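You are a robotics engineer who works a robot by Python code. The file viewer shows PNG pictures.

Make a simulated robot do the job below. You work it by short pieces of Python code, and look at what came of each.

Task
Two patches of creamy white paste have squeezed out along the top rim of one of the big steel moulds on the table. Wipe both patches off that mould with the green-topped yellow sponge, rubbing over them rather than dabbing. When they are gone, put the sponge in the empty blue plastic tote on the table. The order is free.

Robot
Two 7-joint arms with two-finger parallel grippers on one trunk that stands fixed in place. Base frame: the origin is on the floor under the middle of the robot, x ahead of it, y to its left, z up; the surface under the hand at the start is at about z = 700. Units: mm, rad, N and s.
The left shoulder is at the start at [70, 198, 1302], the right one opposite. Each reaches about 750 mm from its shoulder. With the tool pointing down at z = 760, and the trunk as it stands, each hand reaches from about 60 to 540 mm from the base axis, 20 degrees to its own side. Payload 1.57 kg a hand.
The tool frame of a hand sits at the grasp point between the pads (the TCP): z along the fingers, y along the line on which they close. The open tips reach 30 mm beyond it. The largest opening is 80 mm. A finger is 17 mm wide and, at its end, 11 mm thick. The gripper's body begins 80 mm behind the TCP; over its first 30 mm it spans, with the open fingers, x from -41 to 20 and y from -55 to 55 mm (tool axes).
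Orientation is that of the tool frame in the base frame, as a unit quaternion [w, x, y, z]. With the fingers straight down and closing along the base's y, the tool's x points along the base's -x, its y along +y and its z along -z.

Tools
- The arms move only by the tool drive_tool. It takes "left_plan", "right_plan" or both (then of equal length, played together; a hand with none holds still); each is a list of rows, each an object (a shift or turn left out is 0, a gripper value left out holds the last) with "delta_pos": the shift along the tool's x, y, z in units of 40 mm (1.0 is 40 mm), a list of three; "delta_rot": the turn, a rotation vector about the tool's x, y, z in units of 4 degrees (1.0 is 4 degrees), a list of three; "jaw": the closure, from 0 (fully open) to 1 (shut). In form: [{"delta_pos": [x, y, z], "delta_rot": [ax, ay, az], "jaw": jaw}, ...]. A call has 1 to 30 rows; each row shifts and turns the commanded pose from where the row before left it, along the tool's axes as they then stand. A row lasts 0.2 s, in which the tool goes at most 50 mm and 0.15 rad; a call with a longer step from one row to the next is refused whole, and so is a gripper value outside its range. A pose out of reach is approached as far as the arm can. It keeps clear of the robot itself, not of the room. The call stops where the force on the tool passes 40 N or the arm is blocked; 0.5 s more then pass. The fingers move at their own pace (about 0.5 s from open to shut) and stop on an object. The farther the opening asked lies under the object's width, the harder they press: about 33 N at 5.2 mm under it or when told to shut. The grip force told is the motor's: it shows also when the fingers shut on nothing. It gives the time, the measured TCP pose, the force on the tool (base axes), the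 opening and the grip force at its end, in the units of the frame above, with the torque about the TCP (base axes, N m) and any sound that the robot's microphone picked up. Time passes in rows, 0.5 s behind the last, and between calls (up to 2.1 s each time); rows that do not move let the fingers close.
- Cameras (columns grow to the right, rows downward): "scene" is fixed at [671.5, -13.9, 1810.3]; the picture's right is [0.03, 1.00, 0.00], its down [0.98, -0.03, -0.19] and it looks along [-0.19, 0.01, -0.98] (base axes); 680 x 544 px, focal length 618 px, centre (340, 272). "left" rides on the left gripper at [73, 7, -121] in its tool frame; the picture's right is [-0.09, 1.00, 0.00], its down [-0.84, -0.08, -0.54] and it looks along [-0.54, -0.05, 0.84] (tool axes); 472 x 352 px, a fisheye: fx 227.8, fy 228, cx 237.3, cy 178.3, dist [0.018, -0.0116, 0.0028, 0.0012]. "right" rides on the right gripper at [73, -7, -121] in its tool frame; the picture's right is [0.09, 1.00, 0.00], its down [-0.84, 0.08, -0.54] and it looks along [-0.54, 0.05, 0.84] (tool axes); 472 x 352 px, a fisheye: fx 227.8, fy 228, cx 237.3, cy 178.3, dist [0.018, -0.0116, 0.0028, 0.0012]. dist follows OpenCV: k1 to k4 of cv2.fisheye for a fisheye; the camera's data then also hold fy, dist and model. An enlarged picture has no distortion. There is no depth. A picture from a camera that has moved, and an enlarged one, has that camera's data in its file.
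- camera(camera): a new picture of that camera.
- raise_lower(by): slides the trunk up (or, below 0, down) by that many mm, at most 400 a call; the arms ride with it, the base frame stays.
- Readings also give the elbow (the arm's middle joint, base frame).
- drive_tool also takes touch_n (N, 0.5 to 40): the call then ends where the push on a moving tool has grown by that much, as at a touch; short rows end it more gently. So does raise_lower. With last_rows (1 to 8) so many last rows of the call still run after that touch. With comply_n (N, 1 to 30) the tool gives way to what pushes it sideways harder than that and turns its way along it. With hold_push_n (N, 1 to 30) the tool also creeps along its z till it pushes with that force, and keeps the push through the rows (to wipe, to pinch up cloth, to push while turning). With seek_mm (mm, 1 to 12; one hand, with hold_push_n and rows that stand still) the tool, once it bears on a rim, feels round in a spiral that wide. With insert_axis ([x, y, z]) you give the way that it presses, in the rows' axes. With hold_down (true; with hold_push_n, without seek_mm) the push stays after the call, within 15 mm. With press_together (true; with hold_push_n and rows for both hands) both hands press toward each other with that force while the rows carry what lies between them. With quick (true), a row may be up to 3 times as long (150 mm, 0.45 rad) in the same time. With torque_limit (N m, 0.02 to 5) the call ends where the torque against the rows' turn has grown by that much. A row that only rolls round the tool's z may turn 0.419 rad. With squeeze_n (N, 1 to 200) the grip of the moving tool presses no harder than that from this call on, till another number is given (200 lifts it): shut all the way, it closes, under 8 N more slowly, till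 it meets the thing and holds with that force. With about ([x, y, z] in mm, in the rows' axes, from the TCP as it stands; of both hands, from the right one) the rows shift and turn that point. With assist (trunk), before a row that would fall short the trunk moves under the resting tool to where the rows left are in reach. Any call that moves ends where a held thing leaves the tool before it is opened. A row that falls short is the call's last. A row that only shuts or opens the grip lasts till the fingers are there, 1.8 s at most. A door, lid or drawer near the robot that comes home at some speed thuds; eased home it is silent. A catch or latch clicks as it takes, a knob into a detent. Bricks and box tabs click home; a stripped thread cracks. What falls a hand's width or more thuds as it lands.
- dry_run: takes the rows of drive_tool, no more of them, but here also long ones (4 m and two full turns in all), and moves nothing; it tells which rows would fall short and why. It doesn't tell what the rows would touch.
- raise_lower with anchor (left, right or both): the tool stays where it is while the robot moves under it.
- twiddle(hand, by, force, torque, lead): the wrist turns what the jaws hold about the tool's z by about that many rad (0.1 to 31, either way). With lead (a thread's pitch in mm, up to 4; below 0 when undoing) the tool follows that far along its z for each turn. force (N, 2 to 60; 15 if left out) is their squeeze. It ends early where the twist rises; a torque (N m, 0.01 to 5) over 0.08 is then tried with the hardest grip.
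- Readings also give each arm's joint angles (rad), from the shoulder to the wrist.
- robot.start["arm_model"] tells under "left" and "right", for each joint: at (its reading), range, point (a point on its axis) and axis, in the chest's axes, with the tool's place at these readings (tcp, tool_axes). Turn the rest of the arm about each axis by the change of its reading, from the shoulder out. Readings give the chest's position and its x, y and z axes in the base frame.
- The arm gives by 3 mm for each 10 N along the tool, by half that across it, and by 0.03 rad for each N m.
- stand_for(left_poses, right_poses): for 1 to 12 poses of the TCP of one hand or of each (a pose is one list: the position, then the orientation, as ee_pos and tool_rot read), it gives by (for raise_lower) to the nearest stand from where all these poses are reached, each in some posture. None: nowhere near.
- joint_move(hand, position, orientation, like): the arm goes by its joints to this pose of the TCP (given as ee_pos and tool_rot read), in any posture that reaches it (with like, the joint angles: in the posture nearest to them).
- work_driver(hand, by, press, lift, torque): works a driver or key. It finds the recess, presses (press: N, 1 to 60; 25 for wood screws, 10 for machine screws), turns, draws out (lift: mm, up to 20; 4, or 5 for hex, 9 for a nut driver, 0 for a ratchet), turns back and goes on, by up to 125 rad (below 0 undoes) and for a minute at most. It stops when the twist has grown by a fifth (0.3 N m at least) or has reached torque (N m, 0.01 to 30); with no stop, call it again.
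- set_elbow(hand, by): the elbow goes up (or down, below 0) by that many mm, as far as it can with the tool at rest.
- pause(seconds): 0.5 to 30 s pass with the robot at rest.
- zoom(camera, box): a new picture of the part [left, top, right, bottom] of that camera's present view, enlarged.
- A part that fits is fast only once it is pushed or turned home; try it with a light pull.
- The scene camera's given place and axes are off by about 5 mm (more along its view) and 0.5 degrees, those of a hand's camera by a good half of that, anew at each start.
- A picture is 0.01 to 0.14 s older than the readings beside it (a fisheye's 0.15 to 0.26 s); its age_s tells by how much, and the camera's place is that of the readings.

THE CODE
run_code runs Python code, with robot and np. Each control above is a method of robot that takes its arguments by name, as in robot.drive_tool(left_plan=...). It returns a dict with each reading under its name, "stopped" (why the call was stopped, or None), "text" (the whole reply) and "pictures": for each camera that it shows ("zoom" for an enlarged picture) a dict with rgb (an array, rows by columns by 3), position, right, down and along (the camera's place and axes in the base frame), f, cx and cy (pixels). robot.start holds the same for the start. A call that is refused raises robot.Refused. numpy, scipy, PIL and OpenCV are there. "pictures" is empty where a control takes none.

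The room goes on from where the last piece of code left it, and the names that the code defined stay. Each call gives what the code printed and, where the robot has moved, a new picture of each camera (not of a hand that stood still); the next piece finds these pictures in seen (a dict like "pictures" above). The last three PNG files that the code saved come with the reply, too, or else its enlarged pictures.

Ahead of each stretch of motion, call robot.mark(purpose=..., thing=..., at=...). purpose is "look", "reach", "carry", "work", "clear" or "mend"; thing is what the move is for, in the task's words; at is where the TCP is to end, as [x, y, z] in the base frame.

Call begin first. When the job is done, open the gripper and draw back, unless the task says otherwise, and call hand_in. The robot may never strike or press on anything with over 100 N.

Request:
begin()

```text
The code runs in /workdir/runs/start0.
time: 0.0
left_ee_pos: [406.6, 193.8, 1170.1]
left_tool_rot: [0.001, -0.001, 1.0, 0.0]
left_ft_force: [-0.8, 0.0, -0.3]
left_ft_torque: [0.01, -0.01, 0.02]
left_finger_gap: 80.2
left_grasp_force: 0.0
left_joint angles: [-0.637, 2.201, 0.857, 2.182, 2.04, -1.381, 1.004]
left_elbow: [182.7, 387.7, 1423.5]
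right_ee_pos: [419.6, -162.7, 1177.8]
right_tool_rot: [0.0, 0.001, 1.0, -0.001]
right_ft_force: [0.3, 0.0, -0.4]
right_ft_torque: [-0.01, 0.0, 0.01]
right_finger_gap: 80.3
right_grasp_force: 0.0
right_joint angles: [1.66, 0.915, -1.398, 1.688, -1.487, 1.803, -2.353]
right_elbow: [244.9, -381.1, 1323.1]
trunk travel left (down, up): [-875.0, 65.0]
chest position: [2.5, 0.8, 1301.6]
chest axes: [[1.0, 0.0, -0.0025], [0.0, 1.0, 0.0], [0.0025, 0.0, 1.0]]
at 0 s; pictures: scene, right, left
```

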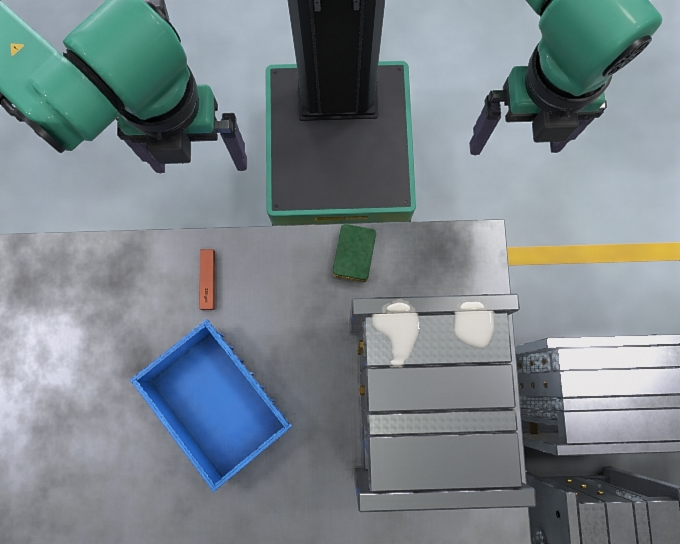

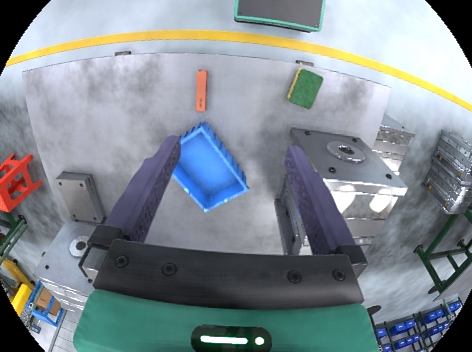

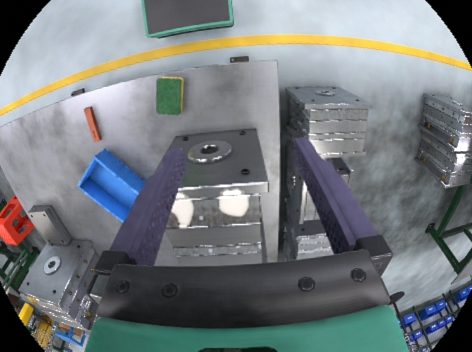

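```python
import pickle
from PIL import Image
print(robot.start.keys())
for k,v in robot.start['pictures'].items():
    print(k,{a:(b if a!='rgb' else b.shape) for a,b in v.items()})
print(robot.start['arm_model'])
z1=robot.zoom(camera='scene',box=[335,270,535,430])
z2=robot.zoom(camera='scene',box=[305,210,405,290])
z3=robot.zoom(camera='left',box=[150,110,290,270])
```

```text
dict_keys(['stopped', 'text', 'time', 'left_ee_pos', 'left_tool_rot', 'left_ft_force', 'left_ft_torque', 'left_finger_gap', 'left_grasp_force', 'left_joint angles', 'left_elbow', 'right_ee_pos', 'right_tool_rot', 'right_ft_force', 'right_ft_torque', 'right_finger_gap', 'right_grasp_force', 'right_joint angles', 'right_elbow', 'trunk travel left (down, up)', 'chest position', 'chest axes', 'pictures', 'arm_model'])
scene {'position': array([ 671.5,  -13.9, 1810.3]), 'right': array([0.0295, 0.9996, 0.    ]), 'down': array([ 0.981 , -0.0289, -0.192 ]), 'along': array([-0.1919,  0.0057, -0.9814]), 'f': 617.6, 'cx': 340.0, 'cy': 272.0, 'age_s': 0.087, 'rgb': (544, 680, 3)}
right {'position': array([ 345.8, -167.3, 1300.1]), 'right': array([-9.120e-02,  9.958e-01,  9.000e-04]), 'down': array([0.837 , 0.0762, 0.5419]), 'along': array([ 0.5395,  0.0502, -0.8405]), 'f': 227.8, 'cx': 237.3, 'cy': 178.3, 'fy': 228.0, 'dist': array([ 0.018 , -0.0116,  0.0028,  0.0012]), 'model': 'fisheye', 'age_s': 0.167, 'rgb': (352, 472, 3)}
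left {'position': array([ 332. ,  198.9, 1292.1]), 'right': array([8.90e-02, 9.96e-01, 3.00e-04]), 'down': array([ 0.8379, -0.0751,  0.5406]), 'along': array([ 0.5385, -0.0478, -0.8413]), 'f': 227.8, 'cx': 237.3, 'cy': 178.3, 'fy': 228.0, 'dist': array([ 0.018 , -0.0116,  0.0028,  0.0012]), 'model': 'fisheye', 'age_s': 0.186, 'rgb': (352, 472, 3)}
{'left': {'at': [-0.63705, 2.20034, 0.85713, 2.18079, 2.04064, -1.38125, 1.00391], 'range': [[-1.15192, 2.96706], [-0.40143, 2.56563], [-2.56563, 2.56563], [0.03491, 2.51327], [-2.86234, 2.86234], [-2.00713, 2.00713], [-3.00197, 3.00197]], 'point': [[66.7, 133.5, 0.5], [66.7, 198.3, 0.5], [92.9, 258.9, 36.0], [178.6, 387.9, 121.8], [249.0, 323.7, 117.3], [400.0, 194.0, 81.4], [400.3, 194.0, 26.4]], 'axis': [[0.0, -1.0, 0.0], [0.8054, 0.0, -0.5928], [-0.349, -0.8083, -0.4742], [0.2952, 0.3854, -0.8742], [-0.5291, 0.8279, 0.1863], [-0.843, -0.5379, -0.004], [-0.0045, -0.0003, 1.0]], 'slides': [False, False, False, False, False, False, False], 'tcp': [401.0, 194.1, -128.6], 'tool_axes': [[-1.0, -0.001, -0.0045], [-0.001, 1.0, 0.0002], [0.0045, 0.0003, -1.0]]}, 'right': {'at': [1.65911, 0.91403, -1.39836, 1.68791, -1.48789, 1.80345, -2.35253], 'range': [[-1.15192, 2.96706], [-0.40143, 2.56563], [-2.56563, 2.56563], [0.03491, 2.51327], [-2.86234, 2.86234], [-2.00713, 2.00713], [-3.00197, 3.00197]], 'point': [[66.7, -133.6, 0.5], [66.7, -198.4, 0.5], [112.3, -257.8, 4.6], [239.8, -379.6, 21.0], [321.6, -336.5, 44.6], [413.7, -162.2, 89.7], [413.9, -162.2, 34.7]], 'axis': [[0.0, -1.0, 0.0], [0.0906, 0.0, -0.9959], [0.608, -0.792, 0.0553], [-0.2246, -0.1048, 0.9688], [0.6852, 0.6899, 0.2334], [-0.7091, 0.7051, -0.0026], [0.0039, 0.0002, -1.0]], 'slides': [False, False, False, False, False, False, False], 'tcp': [414.6, -162.2, -120.3],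 'tool_axes': [[-1.0, 0.0009, -0.0039], [0.0009, 1.0, 0.0002], [0.0039, 0.0002, -1.0]]}}
at 0 s; pictures: 002_zoom.png, 003_zoom.png, 004_zoom.png
```

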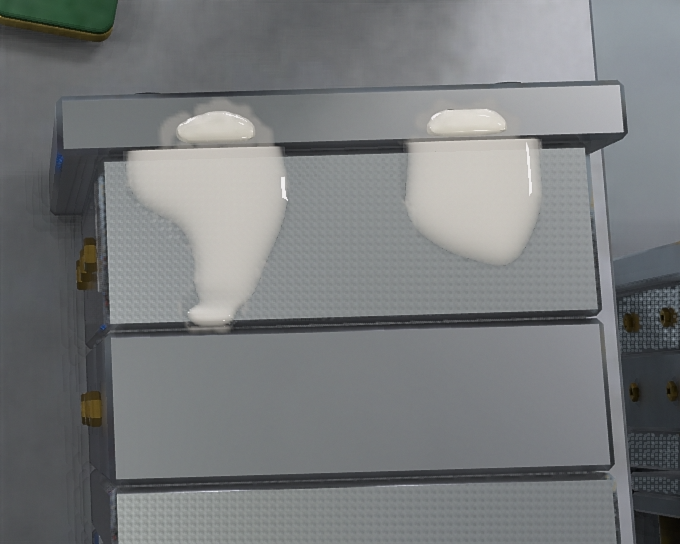

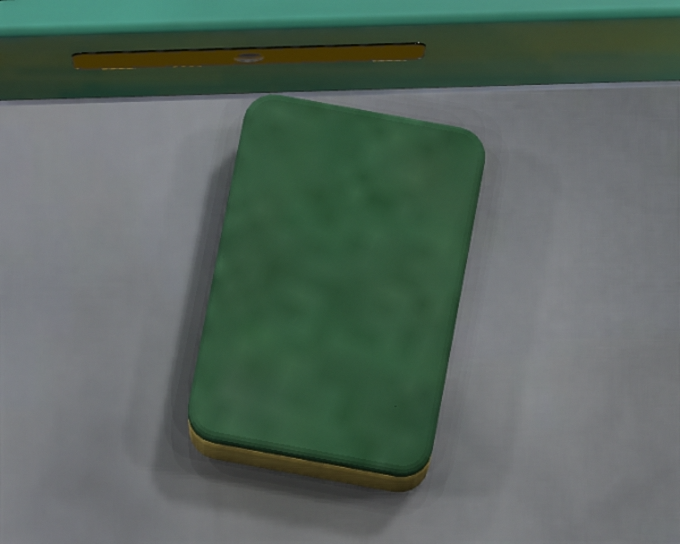

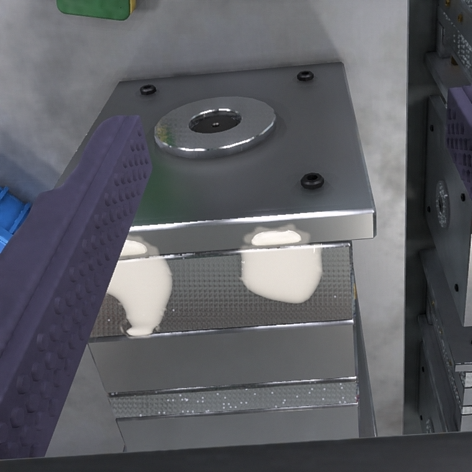

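```python
z4=robot.zoom(camera='left',box=[205,165,285,245])
z5=robot.zoom(camera='right',box=[320,150,420,250])
z6=robot.zoom(camera='scene',box=[345,285,435,375])
for z in (z1,z2,z3,z4,z5,z6):
    print({a:(b if a!='rgb' else b.shape) for a,b in z['pictures']['zoom'].items()})
```

```text
{'position': array([ 671.5,  -13.9, 1810.3]), 'right': array([0.0295, 0.9996, 0.    ]), 'down': array([ 0.981 , -0.0289, -0.192 ]), 'along': array([-0.1919,  0.0057, -0.9814]), 'f': 2099.7, 'cx': 17.0, 'cy': 6.8, 'age_s': 0.087, 'rgb': (544, 680, 3)}
{'position': array([ 671.5,  -13.9, 1810.3]), 'right': array([0.0295, 0.9996, 0.    ]), 'down': array([ 0.981 , -0.0289, -0.192 ]), 'along': array([-0.1919,  0.0057, -0.9814]), 'f': 4199.5, 'cx': 238.0, 'cy': 421.6, 'age_s': 0.087, 'rgb': (544, 680, 3)}
{'position': array([ 332. ,  198.9, 1292.1]), 'right': array([8.90e-02, 9.96e-01, 3.00e-04]), 'down': array([ 0.8379, -0.0751,  0.5406]), 'along': array([ 0.5385, -0.0478, -0.8413]), 'f': 611.8, 'cx': 290.2, 'cy': 198.4, 'age_s': 0.186, 'rgb': (472, 472, 3)}
{'position': array([ 332. ,  198.9, 1292.1]), 'right': array([8.90e-02, 9.96e-01, 3.00e-04]), 'down': array([ 0.8379, -0.0751,  0.5406]), 'along': array([ 0.5385, -0.0478, -0.8413]), 'f': 1292.7, 'cx': 189.5, 'cy': 76.8, 'age_s': 0.186, 'rgb': (472, 472, 3)}
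{'position': array([ 345.8, -167.3, 1300.1]), 'right': array([-9.120e-02,  9.958e-01,  9.000e-04]), 'down': array([0.837 , 0.0762, 0.5419]), 'along': array([ 0.5395,  0.0502, -0.8405]), 'f': 685.5, 'cx': -261.0, 'cy': 146.6, 'age_s': 0.167, 'rgb': (472, 472, 3)}
{'position': array([ 671.5,  -13.9, 1810.3]), 'right': array([0.0295, 0.9996, 0.    ]), 'down': array([ 0.981 , -0.0289, -0.192 ]), 'along': array([-0.1919,  0.0057, -0.9814]), 'f': 3732.9, 'cx': 37.8, 'cy': -78.6, 'age_s': 0.087, 'rgb': (544, 680, 3)}
at 0 s; pictures: 005_zoom.png, 006_zoom.png, 007_zoom.png
```

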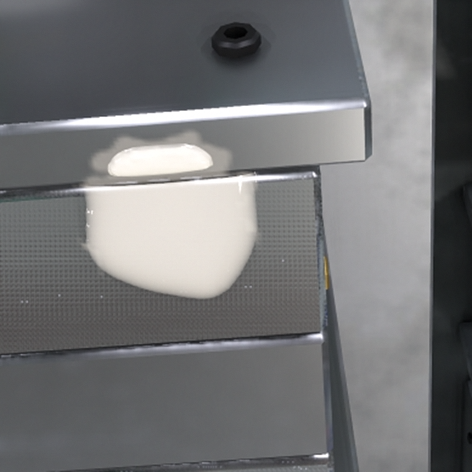

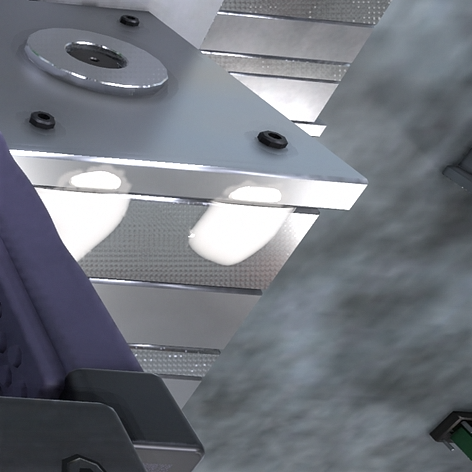

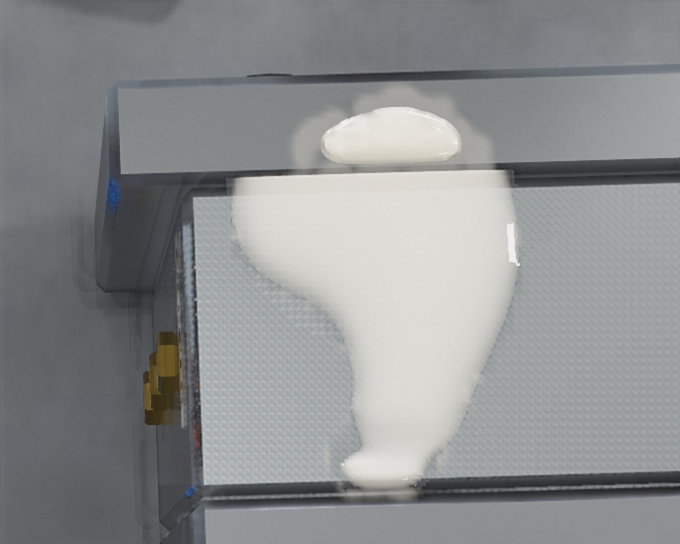

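```python
import cv2
from scipy.spatial.transform import Rotation as Rot
def P(z): return z['pictures']['zoom'] if 'pictures' in z else z
def ray(p,u,v):
    p=P(p)
    if p.get('model')=='fisheye':
        K=np.array([[p['f'],0,p['cx']],[0,p['fy'],p['cy']],[0,0,1]])
        x,y=cv2.fisheye.undistortPoints(np.array([[[u,v]]],float),K,np.array(p['dist']))[0,0]
    else:
        x,y=(u-p['cx'])/p['f'],(v-p['cy'])/p['f']
    d=p['right']*x+p['down']*y+p['along']
    return np.array(p['position']),d/np.linalg.norm(d)
def tri(*obs):
    A=np.zeros((3,3));b=np.zeros(3);rs=[ray(*o) for o in obs]
    for o,d in rs:
        M=np.eye(3)-np.outer(d,d);A+=M;b+=M@o
    X=np.linalg.solve(A,b)
    return X.round(1),[round(float(np.linalg.norm(np.cross(X-o,d))),1) for o,d in rs]
def onz(p,u,v,z):
    o,d=ray(p,u,v);return (o+d*(z-o[2])/d[2]).round(1)
def proj(p,X):
    p=P(p);d=np.array(X,float)-p['position'];c=np.array([d@p['right'],d@p['down'],d@p['along']])
    if p.get('model')=='fisheye':
        K=np.array([[p['f'],0,p['cx']],[0,p['fy'],p['cy']],[0,0,1]])
        return cv2.fisheye.distortPoints(np.array([[c[:2]/c[2]]]),K,np.array(p['dist']))[0,0].round(1)
    return np.array([p['cx']+p['f']*c[0]/c[2],p['cy']+p['f']*c[1]/c[2]]).round(1)
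for n,a,b,c in [('end near',(622,86),(364,109),(366,184)),('end far',(624,133),(364,160),(351,209)),('p2 near',(585,149),(314,178),(316,214)),('p2 far',(598,310),(320,332),(262,290)),('p3 near',(601,323),(322,345),(259,295)),('p3 far',(610,464),(326,454),(219,349)),('blob2',(466,121),(160,160),(258,193)),('tip2',(500,265),(203,298),(222,264))]:
    print(n,tri((z1,*a),(z4,*b),(z5,*c)), tri((z4,*b),(z5,*c)))
s1=robot.zoom(camera='left',box=[145,65,195,125])
s2=robot.zoom(camera='right',box=[275,58,335,118])
s3=robot.zoom(camera='right',box=[160,110,270,220])
```

```text
end near (array([550.6, 231.5, 970.7]), [4.4, 2.7, 4.2]) (array([554.9, 232.1, 966. ]), [1.8, 1.8])
end far (array([569. , 231.1, 971.7]), [3.4, 2.5, 3.4]) (array([572.5, 231.5, 968.1]), [1.9, 1.9])
p2 near (array([575.6, 215.2, 969.8]), [4.2, 2.9, 4.3]) (array([580.5, 216. , 964.9]), [1.9, 1.9])
p2 far (array([639.9, 214.5, 970.5]), [4.5, 3.1, 4.9]) (array([646.3, 215.6, 965. ]), [2.2, 2.2])
p3 near (array([645. , 215.1, 970.8]), [4.6, 3.6, 5.1]) (array([651.4, 216. , 965.3]), [2.8, 2.8])
p3 far (array([699.4, 214.3, 970.2]), [4.4, 3.9, 5.4]) (array([707.1, 215.6, 964.5]), [3.1, 3.1])
blob2 (array([562.5, 168.3, 972.1]), [3.3, 3.1, 3.6]) (array([566.3, 168.6, 968.2]), [2.3, 2.3])
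tip2 (array([620.7, 176.9, 970.5]), [4.3, 3.4, 4.7]) (array([626. , 177. , 965.8]), [2.6, 2.6])
at 0 s; pictures: 008_zoom.png, 009_zoom.png, 010_zoom.png
```

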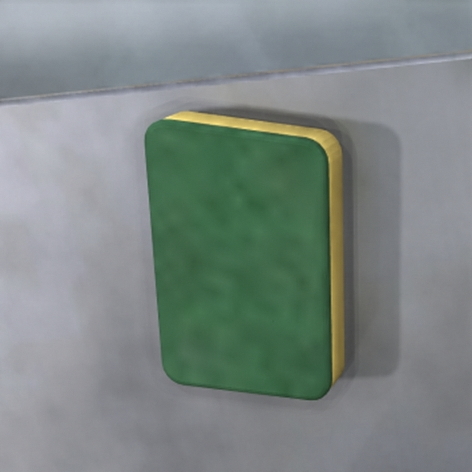

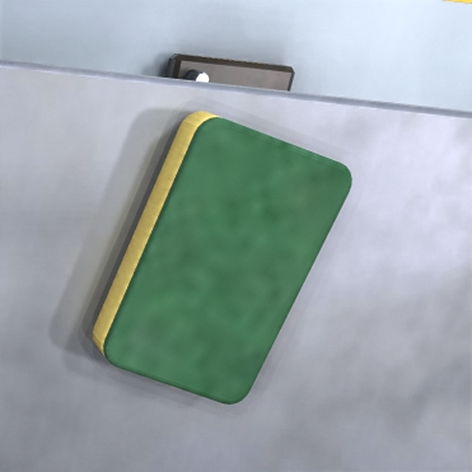

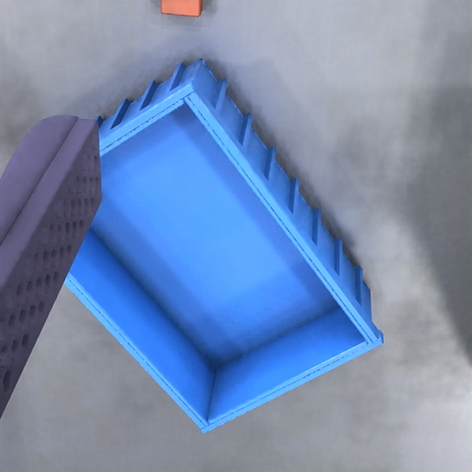

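```python
S=[]
for n,a,b,c in [('TL',(251,91),(143,117),(203,111)),('TR',(490,131),(327,139),(360,168)),('BR',(429,479),(333,403),(240,410)),('BL',(185,439),(163,384),(97,364))]:
    t=tri((z2,*a),(s1,*b),(s2,*c));S.append(t[0])
    print(n,t,tri((s1,*b),(s2,*c)),onz(z2,*a,730))
S=np.array(S);print(S.mean(0),[np.linalg.norm(S[i]-S[(i+1)%4]) for i in range(4)])
d=(S[2]+S[3]-S[0]-S[1]);print(np.degrees(np.arctan2(d[1],d[0])))
sc=robot.start['pictures']['scene']
for n,a,c in [('top',(207,321),(191,84)),('right',(291,426),(382,342)),('bottom',(214,490),(204,432))]:
    print(n,tri((sc,*a),(s3,*c)))
print(onz(sc,132,380,790))
# paste outlines
for n,pts in [('A',[(128,150),(128,190),(187,318),(235,322),(288,200),(283,147),(165,130),(215,98),(270,130)]),('B',[(407,142),(405,205),(500,265),(541,205),(541,140),(418,120),(470,100),(520,115)]),('mould',[(62,98),(622,86),(105,163),(585,149),(110,323),(598,310)])]:
    print(n,[onz(z1,*p,969)[:2].tolist() for p in pts])
# table
print('table corner',tri((sc,505,220),(robot.start['pictures']['left'],277,60),(robot.start['pictures']['right'],391,87)))
```

```text
TL (array([375.4,  -4.2, 737.2]), [3.7, 2.7, 3.0]) (array([376.9,  -5.9, 732.2]), [1.5, 1.5]) [370.7  -1.5 730. ]
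TR (array([388.3,  59. , 737.4]), [3.4, 2.5, 2.7]) (array([390. ,  58.1, 732.6]), [1.3, 1.3]) [383.6  61.6 730. ]
BR (array([480.8,  39.2, 737.3]), [3.3, 3.1, 3.1]) (array([483.3,  38.2, 731.9]), [2.0, 2.0]) [477.   41.8 730. ]
BL (array([467.9, -24. , 738.7]), [3.0, 2.4, 2.8]) (array([469.6, -25.6, 734.6]), [1.7, 1.7]) [464.5 -21.6 730. ]
[428.1   17.5  737.65] [np.float64(64.50341076253257), np.float64(94.59545443624656), np.float64(64.51829197987189), np.float64(94.60729358775676)]
-12.082066045136123
top (array([ 545.5, -235.2,  767.9]), [0.3, 0.3])
right (array([722.9, -97.1, 768.5]), [1.4, 1.4])
bottom (array([ 819. , -222. ,  768.3]), [1.1, 1.1])
[ 641.1 -351.7  790. ]
A [[567.1, 34.0], [583.2, 33.3], [634.7, 54.7], [636.9, 73.7], [589.1, 97.3], [567.7, 96.4], [559.4, 49.2], [547.0, 70.0], [560.7, 91.6]]
B [[567.2, 146.5], [592.5, 144.1], [617.5, 180.4], [594.1, 198.6], [567.9, 200.6], [558.4, 151.6], [550.8, 173.1], [557.5, 192.9]]
mould [[545.1, 8.1], [546.9, 235.1], [572.1, 24.5], [572.1, 218.0], [635.8, 24.1], [636.4, 218.0]]
table corner (array([367.8, 297.5, 701. ]), [5.2, 3.2, 2.7])
at 0 s; pictures: none, as the robot has not moved
```

```python
def q2R(q): return Rot.from_quat([q[1],q[2],q[3],q[0]])
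def R2q(R): q=R.as_quat();return [float(q[3]),float(q[0]),float(q[1]),float(q[2])]
R0=Rot.from_matrix(np.array([[-1,0,0],[0,1,0],[0,0,-1.]]).T)
def ori(yaw,tilt,roll=0): return Rot.from_euler('z',yaw,degrees=True)*Rot.from_euler('y',-tilt,degrees=True)*Rot.from_euler('x',roll,degrees=True)*R0
print(ori(0,35).as_matrix().round(2))
def pose(p,R): return [float(x) for x in p]+R2q(R)
for tilt in (25,30,35,40):
    ps=[pose([418,19,740],ori(-12,tilt)),pose([425,19,1040],ori(10,tilt)),pose([610,55,1006],ori(25,tilt)),pose([560,45,1006],ori(25,tilt)),pose([585,185,1006],ori(35,tilt)),pose([560,195,1006],ori(35,tilt)),pose([650,-235,750],ori(20,tilt-8))]
    print(tilt,robot.stand_for(right_poses=ps)['text'])
    print('  ',robot.stand_for(right_poses=ps[:-1])['text'])
```

```text
[[-0.82  0.    0.57]
 [ 0.    1.    0.  ]
 [-0.57  0.   -0.82]]
25 by: None
   by: None
30 by: None
   by: None
35 by: None
   by: None
40 by: -200.0
   by: -100.0
at 0 s; pictures: scene
```

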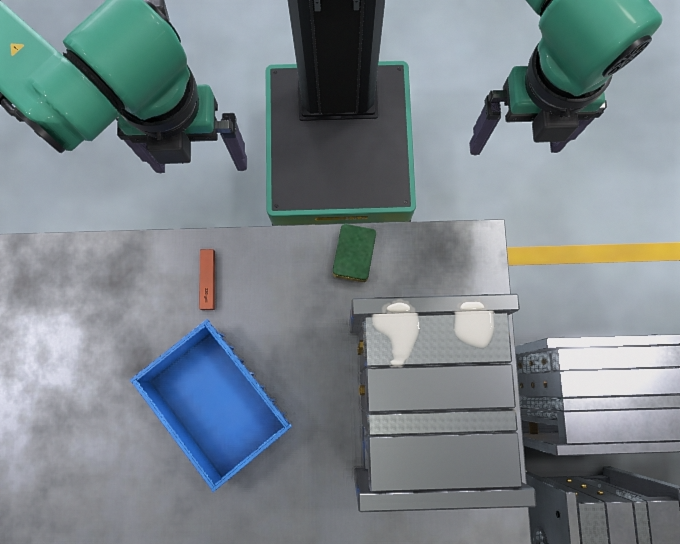

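```python
AM=robot.start['arm_model']
from scipy.optimize import least_squares
def fk(q,side='right'):
    m=AM[side];T=np.eye(4);pts=[]
    for i in range(7):
        a=np.array(m['axis'][i]);a/=np.linalg.norm(a);p=np.array(m['point'][i])
        pts.append(T[:3,:3]@p+T[:3,3])
        R=Rot.from_rotvec(a*(q[i]-m['at'][i])).as_matrix();Ti=np.eye(4);Ti[:3,:3]=R;Ti[:3,3]=p-R@p;T=T@Ti
    return T[:3,:3]@np.array(m['tcp'])+T[:3,3],Rot.from_matrix(T[:3,:3]@np.array(m['tool_axes']).T),np.array(pts)
def ik(p,R,q0,cz,side='right'):
    m=AM[side];lo,hi=np.array(m['range']).T;c=np.array([4.5,0.5,cz-2])
    def f(q):
        a,B,_=fk(q,side);return np.r_[(a+c-p),200*(B*R.inv()).as_rotvec(),0.5*(q-q0)]
    s=least_squares(f,np.clip(q0,lo+.02,hi-.02),bounds=(lo+.01,hi-.01));a,B,pts=fk(s.x,side)
    return s.x,np.linalg.norm(s.fun[:6]),pts+c
for tilt in (35,40,45):
    q=np.array(AM['right']['at']);print('tilt',tilt)
    for p,y,t in [([418,19,740],-12,tilt),([425,19,1040],10,tilt),([600,55,1006],25,tilt),([560,45,1006],25,tilt),([575,175,1006],35,tilt),([555,190,1006],35,tilt),([650,-235,750],20,tilt-12)]:
        q,e,pts=ik(np.array(p,float),ori(y,t),q,1110)
        print(p,q.round(2),round(e,1),'elb',pts[3].round(),'wr',pts[5].round(),round(np.linalg.norm(pts[5]-pts[1])), robot.stand_for(right_poses=[pose(p,ori(y,t))])['text'])
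```

```text
tilt 35
[418, 19, 740] [ 1.17  0.23 -1.71  1.65 -2.59  1.49 -1.36] 0.0 elb [ 300. -229. 1008.] wr [300.  44. 912.] 387 by: -100.0
[425, 19, 1040] [ 1.62  0.43 -1.18  1.89 -1.99  1.75 -1.98] 0.0 elb [ 308. -278. 1132.] wr [ 306.   -2. 1212.] 323 by: 0.0
[600, 55, 1006] [ 1.53  0.18 -1.18  1.04 -2.02  1.31 -2.77] 0.0 elb [ 322. -218. 1110.] wr [ 491.    4. 1178.] 471 by: -100.0
[560, 45, 1006] [ 1.51  0.31 -1.19  1.32 -2.02  1.37 -2.63] 0.0 elb [ 317. -250. 1105.] wr [ 451.   -6. 1178.] 431 by: -100.0
[575, 175, 1006] [ 1.58 -0.21 -1.16  0.67 -2.03  1.23 -2.91] 0.0 elb [ 311. -122. 1122.] wr [ 476.  106. 1178.] 511 by: -100.0
[555, 190, 1006] [ 1.58 -0.21 -1.18  0.74 -2.05  1.25 -2.83] 0.0 elb [ 310. -120. 1121.] wr [ 456.  121. 1178.] 505 by: -100.0
[650, -235, 750] [ 1.41  0.59 -1.95  0.87 -1.57  0.66 -2.99] 46.0 elb [ 289. -316. 1064.] wr [ 529. -223.  938.] 489 by: -300.0
tilt 40
[418, 19, 740] [ 1.16  0.21 -1.75  1.68 -2.69  1.53 -1.3 ] 0.0 elb [ 299. -223. 1005.] wr [286.  47. 901.] 386 by: -200.0
[425, 19, 1040] [ 1.62  0.45 -1.18  1.96 -2.06  1.73 -1.94] 0.0 elb [ 307. -283. 1130.] wr [ 292.   -4. 1201.] 308 by: 0.0
[600, 55, 1006] [ 1.5   0.25 -1.19  1.16 -2.07  1.24 -2.7 ] 0.0 elb [ 320. -234. 1102.] wr [ 478.   -2. 1167.] 455 by: -100.0
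[560, 45, 1006] [ 1.49  0.36 -1.2   1.42 -2.08  1.31 -2.57] 0.0 elb [ 314. -262. 1099.] wr [ 438.  -12. 1167.] 415 by: 0.0
[575, 175, 1006] [ 1.53 -0.12 -1.18  0.84 -2.08  1.17 -2.83] 0.0 elb [ 316. -142. 1110.] wr [ 464.   98. 1167.] 495 by: -100.0
[555, 190, 1006] [ 1.54 -0.14 -1.2   0.9  -2.1   1.2  -2.74] 0.0 elb [ 315. -138. 1111.] wr [ 444.  113. 1167.] 489 by: -100.0
[650, -235, 750] [ 1.41  0.63 -1.96  0.91 -1.57  0.56 -2.99] 40.4 elb [ 284. -324. 1063.] wr [ 521. -231.  931.] 485 by: -300.0
tilt 45
[418, 19, 740] [ 1.15  0.18 -1.79  1.69 -2.78  1.58 -1.24] 0.0 elb [ 298. -216. 1002.] wr [273.  50. 888.] 388 by: -200.0
[425, 19, 1040] [ 1.62  0.47 -1.2   2.04 -2.14  1.71 -1.89] 0.0 elb [ 305. -287. 1130.] wr [ 279.   -7. 1188.] 293 by: 0.0
[600, 55, 1006] [ 1.48  0.3  -1.21  1.27 -2.13  1.17 -2.63] 0.0 elb [ 317. -248. 1097.] wr [ 465.   -8. 1154.] 440 by: -100.0
[560, 45, 1006] [ 1.47  0.41 -1.22  1.51 -2.14  1.23 -2.51] 0.0 elb [ 310. -275. 1095.] wr [ 425.  -18. 1154.] 400 by: 0.0
[575, 175, 1006] [ 1.5  -0.05 -1.2   0.98 -2.13  1.1  -2.74] 0.0 elb [ 320. -159. 1102.] wr [ 453.   90. 1154.] 481 by: -100.0
[555, 190, 1006] [ 1.51 -0.07 -1.22  1.03 -2.16  1.13 -2.66] 0.0 elb [ 319. -154. 1103.] wr [ 433.  105. 1154.] 474 by: -200.0
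[650, -235, 750] [ 1.4   0.66 -1.98  0.94 -1.57  0.46 -2.99] 35.4 elb [ 279. -331. 1062.] wr [ 512. -239.  922.] 481 by: -400.0
at 0 s; pictures: scene
```

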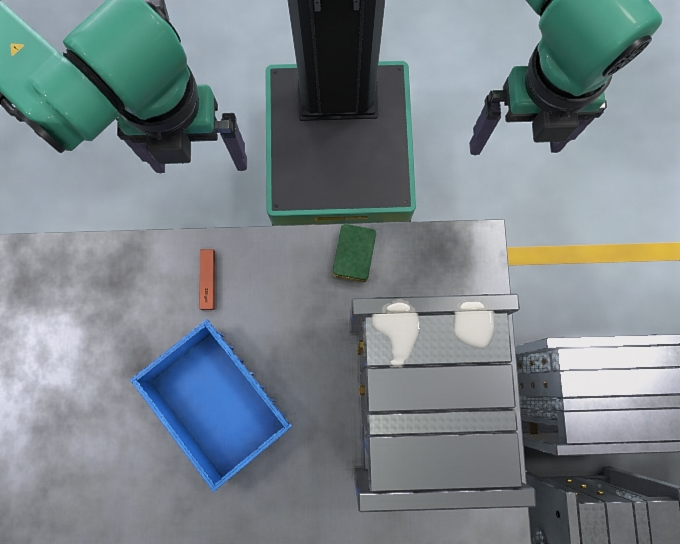

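```python
from scipy.spatial.transform import Slerp
st=dict(robot.start)
def upd(r):
    global st
    st.update({k:v for k,v in r.items() if k!='pictures'});return r
def cur(h): return np.array(st[h+'_ee_pos'],float),q2R(st[h+'_tool_rot'])
def rows_from(p,R,poses,jaws=None):
    out=[]
    for i,(p2,R2) in enumerate(poses):
        r={'delta_pos':(R.inv().apply(np.array(p2)-p)/40).tolist(),'delta_rot':(np.degrees((R.inv()*R2).as_rotvec())/4).tolist()}
        if jaws is not None and jaws[i] is not None: r['jaw']=float(jaws[i])
        out.append(r);p,R=np.array(p2,float),R2
    return out
def ease(n,k=0.7):
    t=np.arange(1,n+1)/n;return (1-k)*t+k*(3*t*t-2*t**3)
def bez(ctrl,t):
    c=[np.array(x,float) for x in ctrl]
    while len(c)>1: c=[a*(1-t)+b*t for a,b in zip(c[:-1],c[1:])]
    return c[0]
def curve(ctrl,Ra,Rb,n,k=0.7):
    s=Slerp([0,1],Rot.concatenate([Ra,Rb]))
    return [(bez(ctrl,t),s(min(t,1.0))) for t in ease(n,k)]
TILT=42
for ps in ([pose([578,178,1006],ori(25,TILT))],[pose([590,190,1006],ori(25,TILT))],[pose([610,60,1006],ori(15,TILT))],[pose([655,-232,755],ori(0,28))]):
    print(robot.stand_for(right_poses=ps)['text'])
q=np.array(AM['right']['at'])
for p,y,t in [([415,20,740],-12,42),([425,19,1040],5,42),([605,60,1006],15,42),([560,45,1006],15,42),([585,175,1006],25,42),([560,195,1006],25,42),([600,-100,1030],5,38),([650,-232,755],0,28),([650,-232,755],-15,28)]:
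    q,e,pts=ik(np.array(p,float),ori(y,t),q,1100)
    print(p,q.round(2),round(e,1),'elb',pts[3].round(),'wr',pts[5].round(),round(np.linalg.norm(pts[5]-pts[1])))
```

```text
by: -200.0
by: -100.0
by: -100.0
by: -300.0
[415, 20, 740] [ 1.18  0.2  -1.76  1.71 -2.71  1.58 -1.28] 0.0 elb [ 301. -221.  998.] wr [277.  49. 896.] 380
[425, 19, 1040] [ 1.64  0.4  -1.18  1.95 -2.1   1.8  -1.85] 0.0 elb [ 310. -271. 1127.] wr [ 285.    7. 1196.] 312
[605, 60, 1006] [ 1.55  0.18 -1.22  1.14 -2.19  1.29 -2.48] 0.0 elb [ 322. -216. 1103.] wr [ 469.   24. 1162.] 460
[560, 45, 1006] [ 1.54  0.32 -1.23  1.44 -2.18  1.39 -2.34] 0.0 elb [ 317. -251. 1100.] wr [ 424.    9. 1162.] 414
[585, 175, 1006] [ 1.58 -0.18 -1.18  0.79 -2.2   1.2  -2.62] 0.0 elb [ 312. -127. 1111.] wr [ 458.  116. 1162.] 502
[560, 195, 1006] [ 1.58 -0.21 -1.2   0.85 -2.22  1.24 -2.53] 0.0 elb [ 310. -120. 1112.] wr [ 433.  136. 1162.] 496
[600, -100, 1030] [ 1.53  0.59 -1.12  1.39 -2.08  1.45 -2.53] 0.0 elb [ 293. -317. 1103.] wr [ 471. -111. 1195.] 421
[650, -232, 755] [ 1.1   0.53 -1.14  0.72 -2.06  0.91 -2.97] 0.0 elb [ 281. -302. 1006.] wr [ 551. -232.  940.] 507
[650, -232, 755] [ 1.15  0.48 -1.19  0.71 -2.2   0.97 -2.59] 0.0 elb [ 289. -290. 1012.] wr [ 555. -206.  940.] 509
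at 0 s; pictures: scene
```

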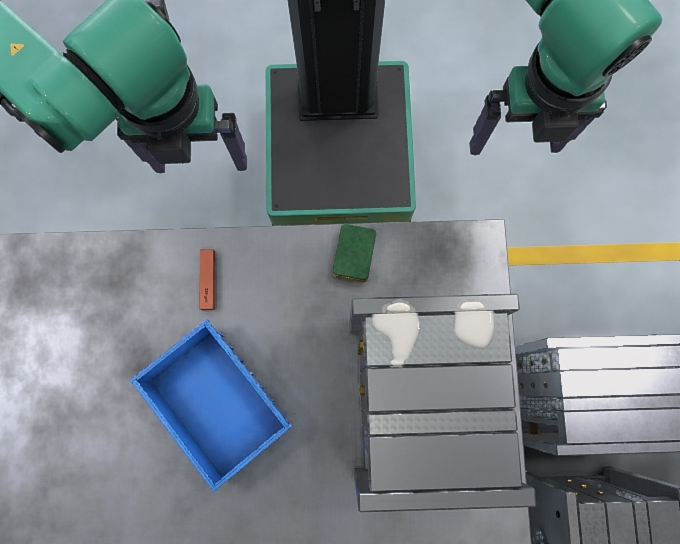

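```python
YAW=-12.1
u=np.array([np.cos(np.radians(YAW)),np.sin(np.radians(YAW)),0])
SC=np.array([428.5,17.5,0])
G=SC-12*u+[0,0,741]
PRE=G-22*u+[0,0,55]
robot.mark(purpose='reach',thing='green-topped yellow sponge',at=PRE.tolist())
r=upd(robot.raise_lower(by=-200));print(r['text'])
p,R=cur('right');pl,Rl=cur('left')
n=12
rp=rows_from(p,R,curve([p,(p+PRE)/2+[0,20,30],PRE],R,ori(YAW,TILT),n))
LP=np.array([390,340,pl[2]+20])
lp=rows_from(pl,Rl,curve([pl,LP],Rl,ori(-35,10),n))
d=robot.dry_run(right_plan=rp,left_plan=lp);print(d['text'])
```

```text
time: 2.9
left_ee_pos: [407.4, 195.5, 971.5]
left_tool_rot: [0.0, -0.001, 1.0, 0.0]
left_ft_force: [0.1, -0.4, -0.6]
left_ft_torque: [0.01, 0.01, 0.03]
left_finger_gap: 80.2
left_grasp_force: 0.0
left_joint angles: [-0.642, 2.201, 0.86, 2.176, 2.04, -1.382, 1.002]
left_elbow: [182.8, 387.9, 1226.0]
right_ee_pos: [420.2, -161.1, 980.0]
right_tool_rot: [0.0, 0.0, 1.0, -0.001]
right_ft_force: [0.3, -0.1, -0.8]
right_ft_torque: [0.01, 0.04, 0.0]
right_finger_gap: 80.3
right_grasp_force: 0.2
right_joint angles: [1.66, 0.911, -1.4, 1.686, -1.487, 1.803, -2.353]
right_elbow: [245.6, -382.1, 1122.8]
trunk travel left (down, up): [-675.0, 265.0]
chest position: [2.4, 0.4, 1101.9]
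chest axes: [[1.0, 0.0, -0.0023], [0.0, 1.0, -0.0001], [0.0023, 0.0001, 1.0]]
every row is in reach
at 3 s; pictures: scene, right, left
```

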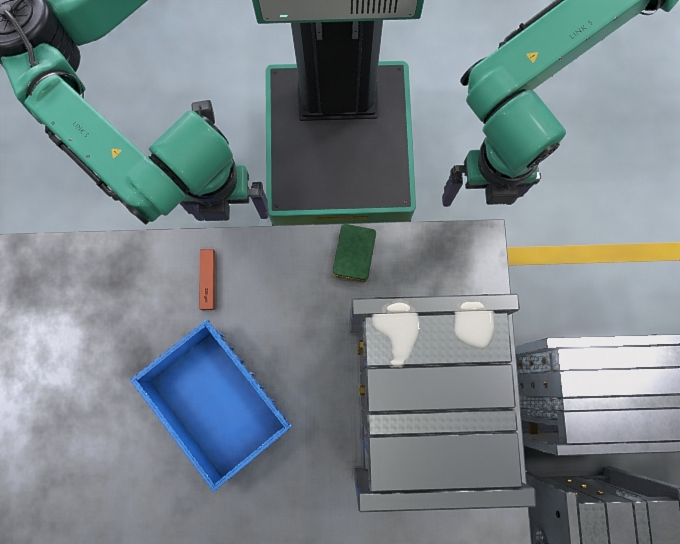

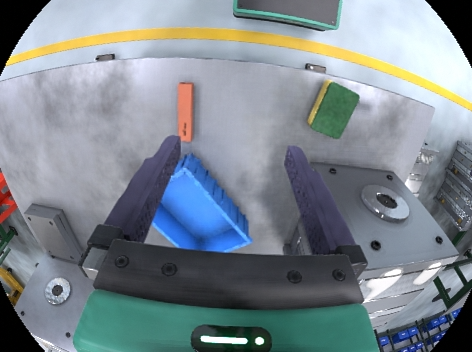

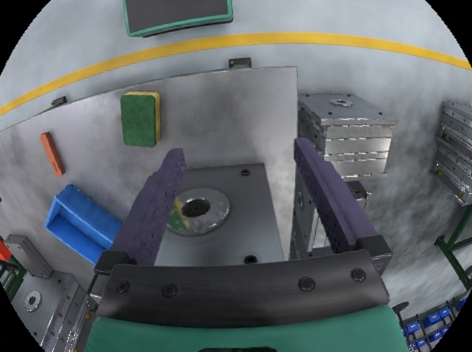

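```python
s4=robot.zoom(camera='right',box=[298,72,370,144])
s5=robot.zoom(camera='left',box=[108,84,176,152])
r=upd(robot.drive_tool(right_plan=rp,left_plan=lp));print(r['text'])
s6=robot.zoom(camera='right',box=[150,60,330,240])
```

```text
time: 6.5
left_ee_pos: [388.8, 338.8, 990.9]
left_tool_rot: [0.082, 0.299, 0.95, -0.025]
left_ft_force: [-0.5, -0.6, -1.2]
left_ft_torque: [-0.03, 0.01, -0.03]
left_finger_gap: 80.2
left_grasp_force: 0.0
left_joint angles: [-0.38, 1.52, 0.756, 2.201, 1.752, -1.726, 0.021]
left_elbow: [91.3, 447.7, 1100.1]
right_ee_pos: [393.7, 23.6, 796.0]
right_tool_rot: [0.356, 0.1, 0.928, -0.039]
right_ft_force: [0.2, -0.2, -0.4]
right_ft_torque: [0.02, 0.01, 0.01]
right_finger_gap: 80.3
right_grasp_force: 0.0
right_joint angles: [1.384, 0.166, -1.803, 1.848, -2.501, 1.663, -1.161]
right_elbow: [317.3, -215.7, 1051.6]
left joints allow a turn about the tool's z of: [2.967, -2.967]
right joints allow a turn about the tool's z of: [4.363, -2.269]
trunk travel left (down, up): [-675.0, 265.0]
chest position: [2.0, 3.0, 1103.4]
chest axes: [[1.0, 0.0, -0.002], [0.0, 1.0, -0.0013], [0.002, 0.0013, 1.0]]
at 7 s; pictures: scene, right, left, 050_zoom.png, 051_zoom.png, 053_zoom.png
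```

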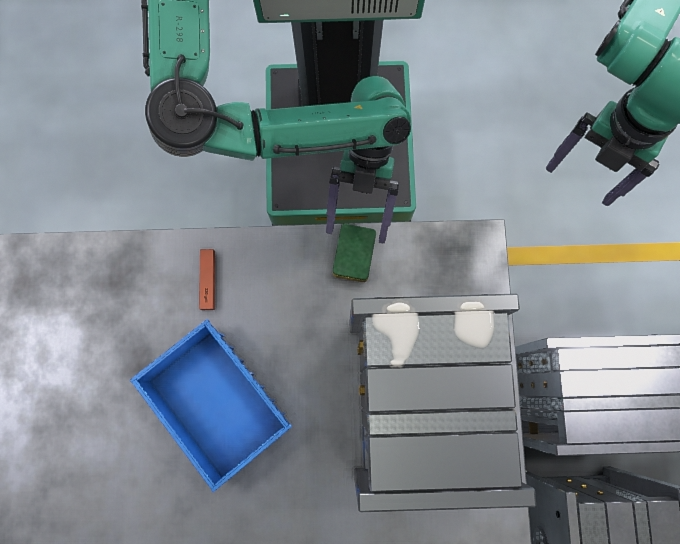

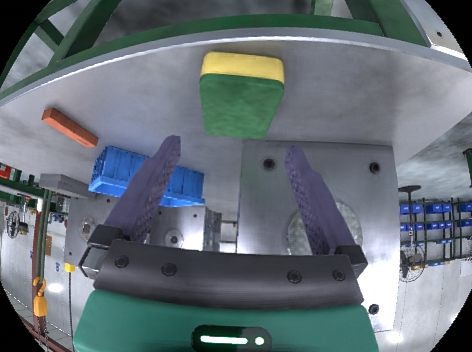

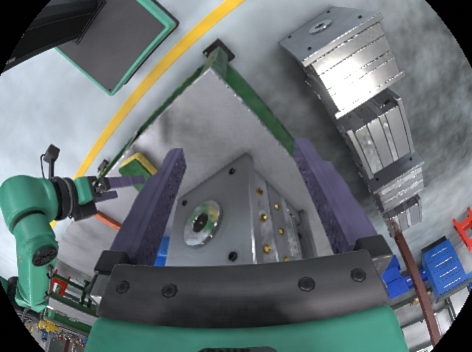

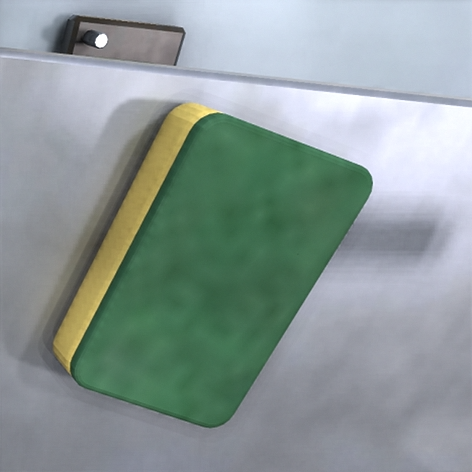

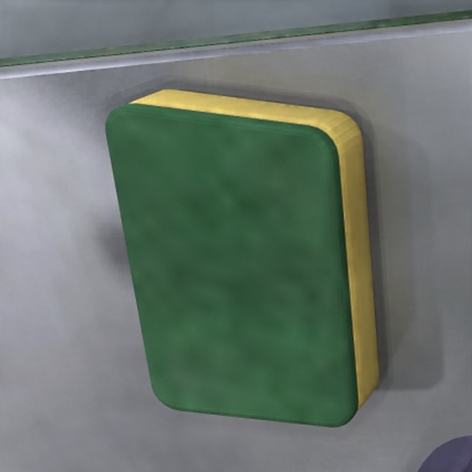

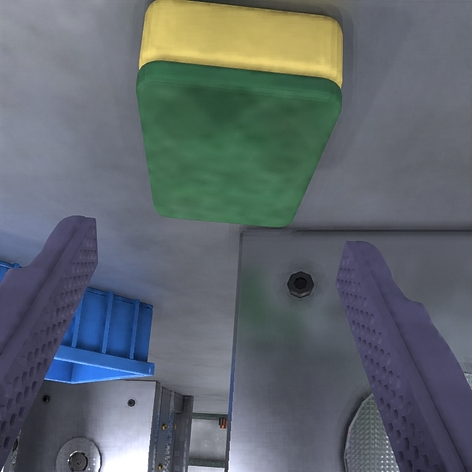

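```python
S=[]
for n,a,b,c in [('TL',(205,104),(102,104),(135,74)),('TR',(381,173),(334,127),(345,91)),('BR',(224,435),(359,430),(291,229)),('BL',(64,381),(157,408),(157,217))]:
    t=tri((s4,*a),(s5,*b),(s6,*c));S.append(t[0]);print(n,t,tri((s4,*a),(s6,*c)))
S=np.array(S);print(S.mean(0),[np.linalg.norm(S[i]-S[(i+1)%4]).round(1) for i in range(4)])
d=(S[2]+S[3]-S[0]-S[1]);print(np.degrees(np.arctan2(d[1],d[0])))
# rear face heights
m=(S[0]+S[1])/2
for v in (4,66,84):
    o,dd=ray(s6,245,v);t=((m-o)@u)/(dd@u);print(v,(o+t*dd).round(1))
p,R=cur('right')
print('tips',proj(s6,p+R.apply([0,-40,30])),proj(s6,p+R.apply([0,40,30])))
a=robot.zoom(camera='left',box=[10,125,150,265])
```

```text
TL (array([378.1,  -7.1, 729.8]), [2.5, 0.7, 2.1]) (array([377.7,  -7.5, 730.6]), [2.2, 2.2])
TR (array([391.4,  56.2, 728.6]), [1.1, 1.8, 1.8]) (array([390.8,  54.7, 730.6]), [0.7, 0.7])
BR (array([484.4,  36.8, 730.5]), [2.0, 1.4, 1.2]) (array([482.7,  35.9, 731.8]), [1.1, 1.1])
BL (array([470.3, -26.7, 730.4]), [2.7, 1.1, 1.8]) (array([469.2, -26.9, 731. ]), [2.1, 2.1])
[431.05   14.8   729.825] [np.float64(64.7), np.float64(95.0), np.float64(65.0), np.float64(94.3)]
-11.891776346989275
4 [384.7  24.5 702.6]
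66 [385.   25.7 725.5]
84 [385.1  26.  731.8]
tips [104.8 242.9] [347.8 263.1]
at 7 s; pictures: 055_zoom.png
```

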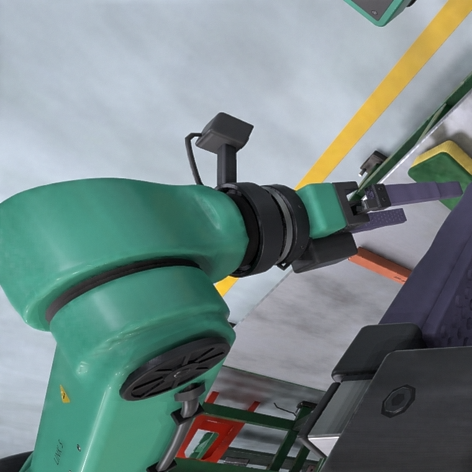

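```python
SC=np.array([431,16.,0]);YAW=-12
u=np.array([np.cos(np.radians(YAW)),np.sin(np.radians(YAW)),0])
G=SC-16*u+[0,0,737]
robot.mark(purpose='reach',thing='green-topped yellow sponge',at=G.tolist())
p,R=cur('right')
ps=curve([p,G+[0,0,25]-6*u,G],R,ori(YAW,TILT),6)
ps.append(ps[-1])
r=upd(robot.drive_tool(right_plan=rows_from(p,R,ps,[None]*6+[1.0]),squeeze_n=25));print(r['text'])
a=robot.zoom(camera='right',box=[150,90,330,270])
a2=robot.zoom(camera='scene',box=[305,200,405,290])
```

```text
time: 11.0
left_ee_pos: [388.4, 338.8, 990.9]
left_tool_rot: [0.083, 0.299, 0.95, -0.025]
left_ft_force: [1.0, 0.5, -0.1]
left_ft_torque: [-0.01, 0.0, -0.03]
left_finger_gap: 80.2
left_grasp_force: 0.0
left_joint angles: [-0.382, 1.52, 0.756, 2.201, 1.752, -1.724, 0.021]
left_elbow: [91.3, 447.7, 1100.1]
right_ee_pos: [416.0, 19.1, 738.5]
right_tool_rot: [0.358, 0.097, 0.928, -0.034]
right_ft_force: [0.1, -0.8, 6.2]
right_ft_torque: [0.02, -0.02, 0.04]
right_finger_gap: 22.5
right_grasp_force: 18.4
right_joint angles: [1.299, 0.143, -1.892, 1.681, -2.601, 1.508, -1.159]
right_elbow: [310.2, -207.9, 1026.1]
right joints allow a turn about the tool's z of: [4.363, -2.269]
trunk travel left (down, up): [-675.0, 265.0]
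chest position: [0.8, 0.4, 1101.7]
chest axes: [[1.0, 0.0, -0.0013], [0.0, 1.0, -0.0013], [0.0013, 0.0013, 1.0]]
at 11 s; pictures: scene, right, 057_zoom.png, 058_zoom.png
```

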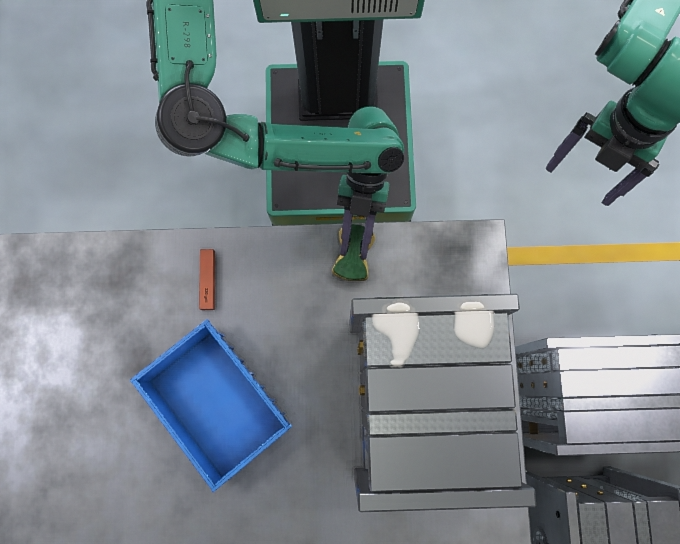

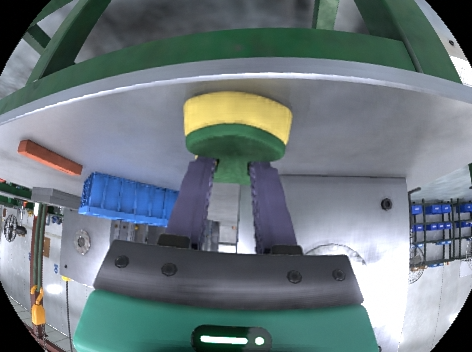

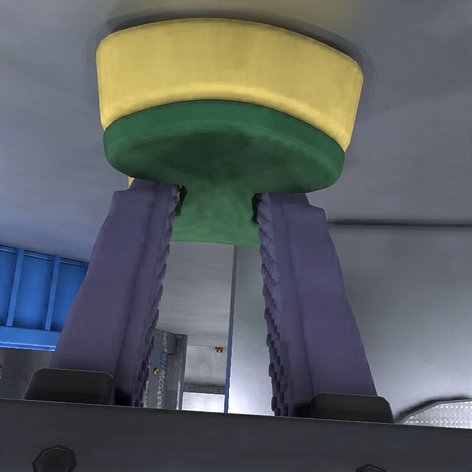

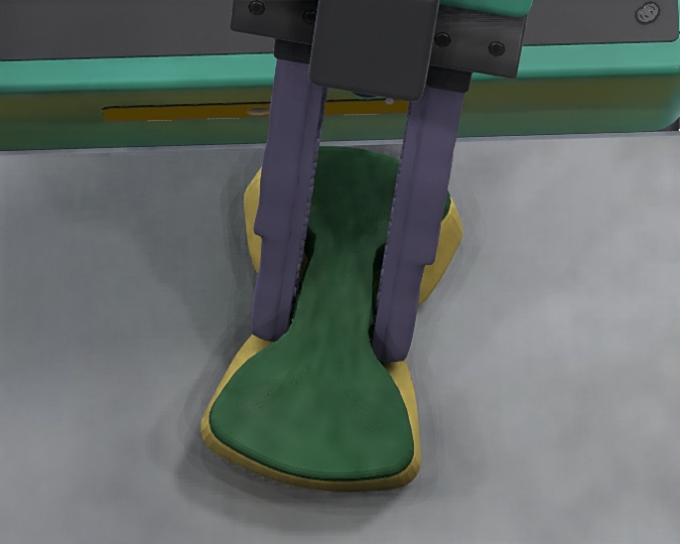

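```python
c=robot.camera(camera='left');print(c['text'])
print(proj(c['pictures']['left'],G))
a=robot.zoom(camera='left',box=[110,140,170,200])
```

```text
taken
[134.4 175. ]
at 11 s; pictures: 061_zoom.png
```

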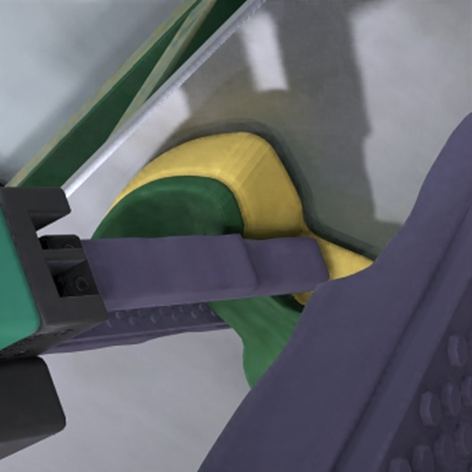

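```python
p,R=cur('right')
YW=15
def uv(y): return np.array([np.cos(np.radians(y)),np.sin(np.radians(y)),0])
A0=np.array([590,66,0])-16*uv(YW)+[0,0,1028]
ps=curve([p,p+[-10,0,230],[420,40,1110],A0],R,ori(YW,TILT),17,k=0.6)
for a_,b_ in ps: print(a_.round(),end=' ')
rp=rows_from(p,R,ps)
print(max(np.linalg.norm(x['delta_pos'])*40 for x in rp))
d=robot.dry_run(right_plan=rp);print(d['text'])
if 'every row' in d['text']:
    robot.mark(purpose='carry',thing='green-topped yellow sponge',at=A0.tolist())
    r=upd(robot.drive_tool(right_plan=rp,squeeze_n=18));print(r['text'])
    a=robot.zoom(camera='right',box=[150,70,330,250])
    a2=robot.zoom(camera='scene',box=[335,250,535,410])
```

```text
[415.  19. 759.] [414.  19. 785.] [414.  20. 817.] [414.  21. 852.] [415.  23. 888.] [417.  25. 924.] [422.  27. 958.] [429.  31. 987.] [ 439.   34. 1012.] [ 452.   38. 1031.] [ 467.   42. 1043.] [ 485.   46. 1050.] [ 505.   50. 1051.] [ 525.   54. 1048.] [ 544.   57. 1042.] [ 561.   60. 1035.] [ 575.   62. 1028.] 36.28069842220506
every row is in reach
time: 15.0
left_ee_pos: [388.6, 338.8, 990.9]
left_tool_rot: [0.083, 0.299, 0.95, -0.025]
left_ft_force: [-1.1, -0.3, 0.0]
left_ft_torque: [-0.01, 0.01, -0.03]
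left_finger_gap: 80.2
left_grasp_force: 0.1
left_joint angles: [-0.375, 1.522, 0.761, 2.199, 1.761, -1.733, 0.023]
left_elbow: [91.1, 450.8, 1099.1]
right_ee_pos: [575.6, 62.7, 1025.0]
right_tool_rot: [0.352, -0.123, 0.927, 0.043]
right_ft_force: [-0.4, 0.3, -0.6]
right_ft_torque: [0.01, 0.0, -0.01]
right_finger_gap: 21.4
right_grasp_force: 15.7
right_joint angles: [1.726, 0.237, -1.408, 1.262, -1.998, 1.286, -2.346]
right_elbow: [315.0, -231.6, 1142.4]
right joints allow a turn about the tool's z of: [5.76, -0.698]
trunk travel left (down, up): [-675.0, 265.0]
chest position: [2.8, 1.9, 1099.3]
chest axes: [[1.0, 0.0, -0.0023], [0.0, 1.0, -0.0012], [0.0023, 0.0012, 1.0]]
at 15 s; pictures: scene, right, 064_zoom.png, 065_zoom.png
```

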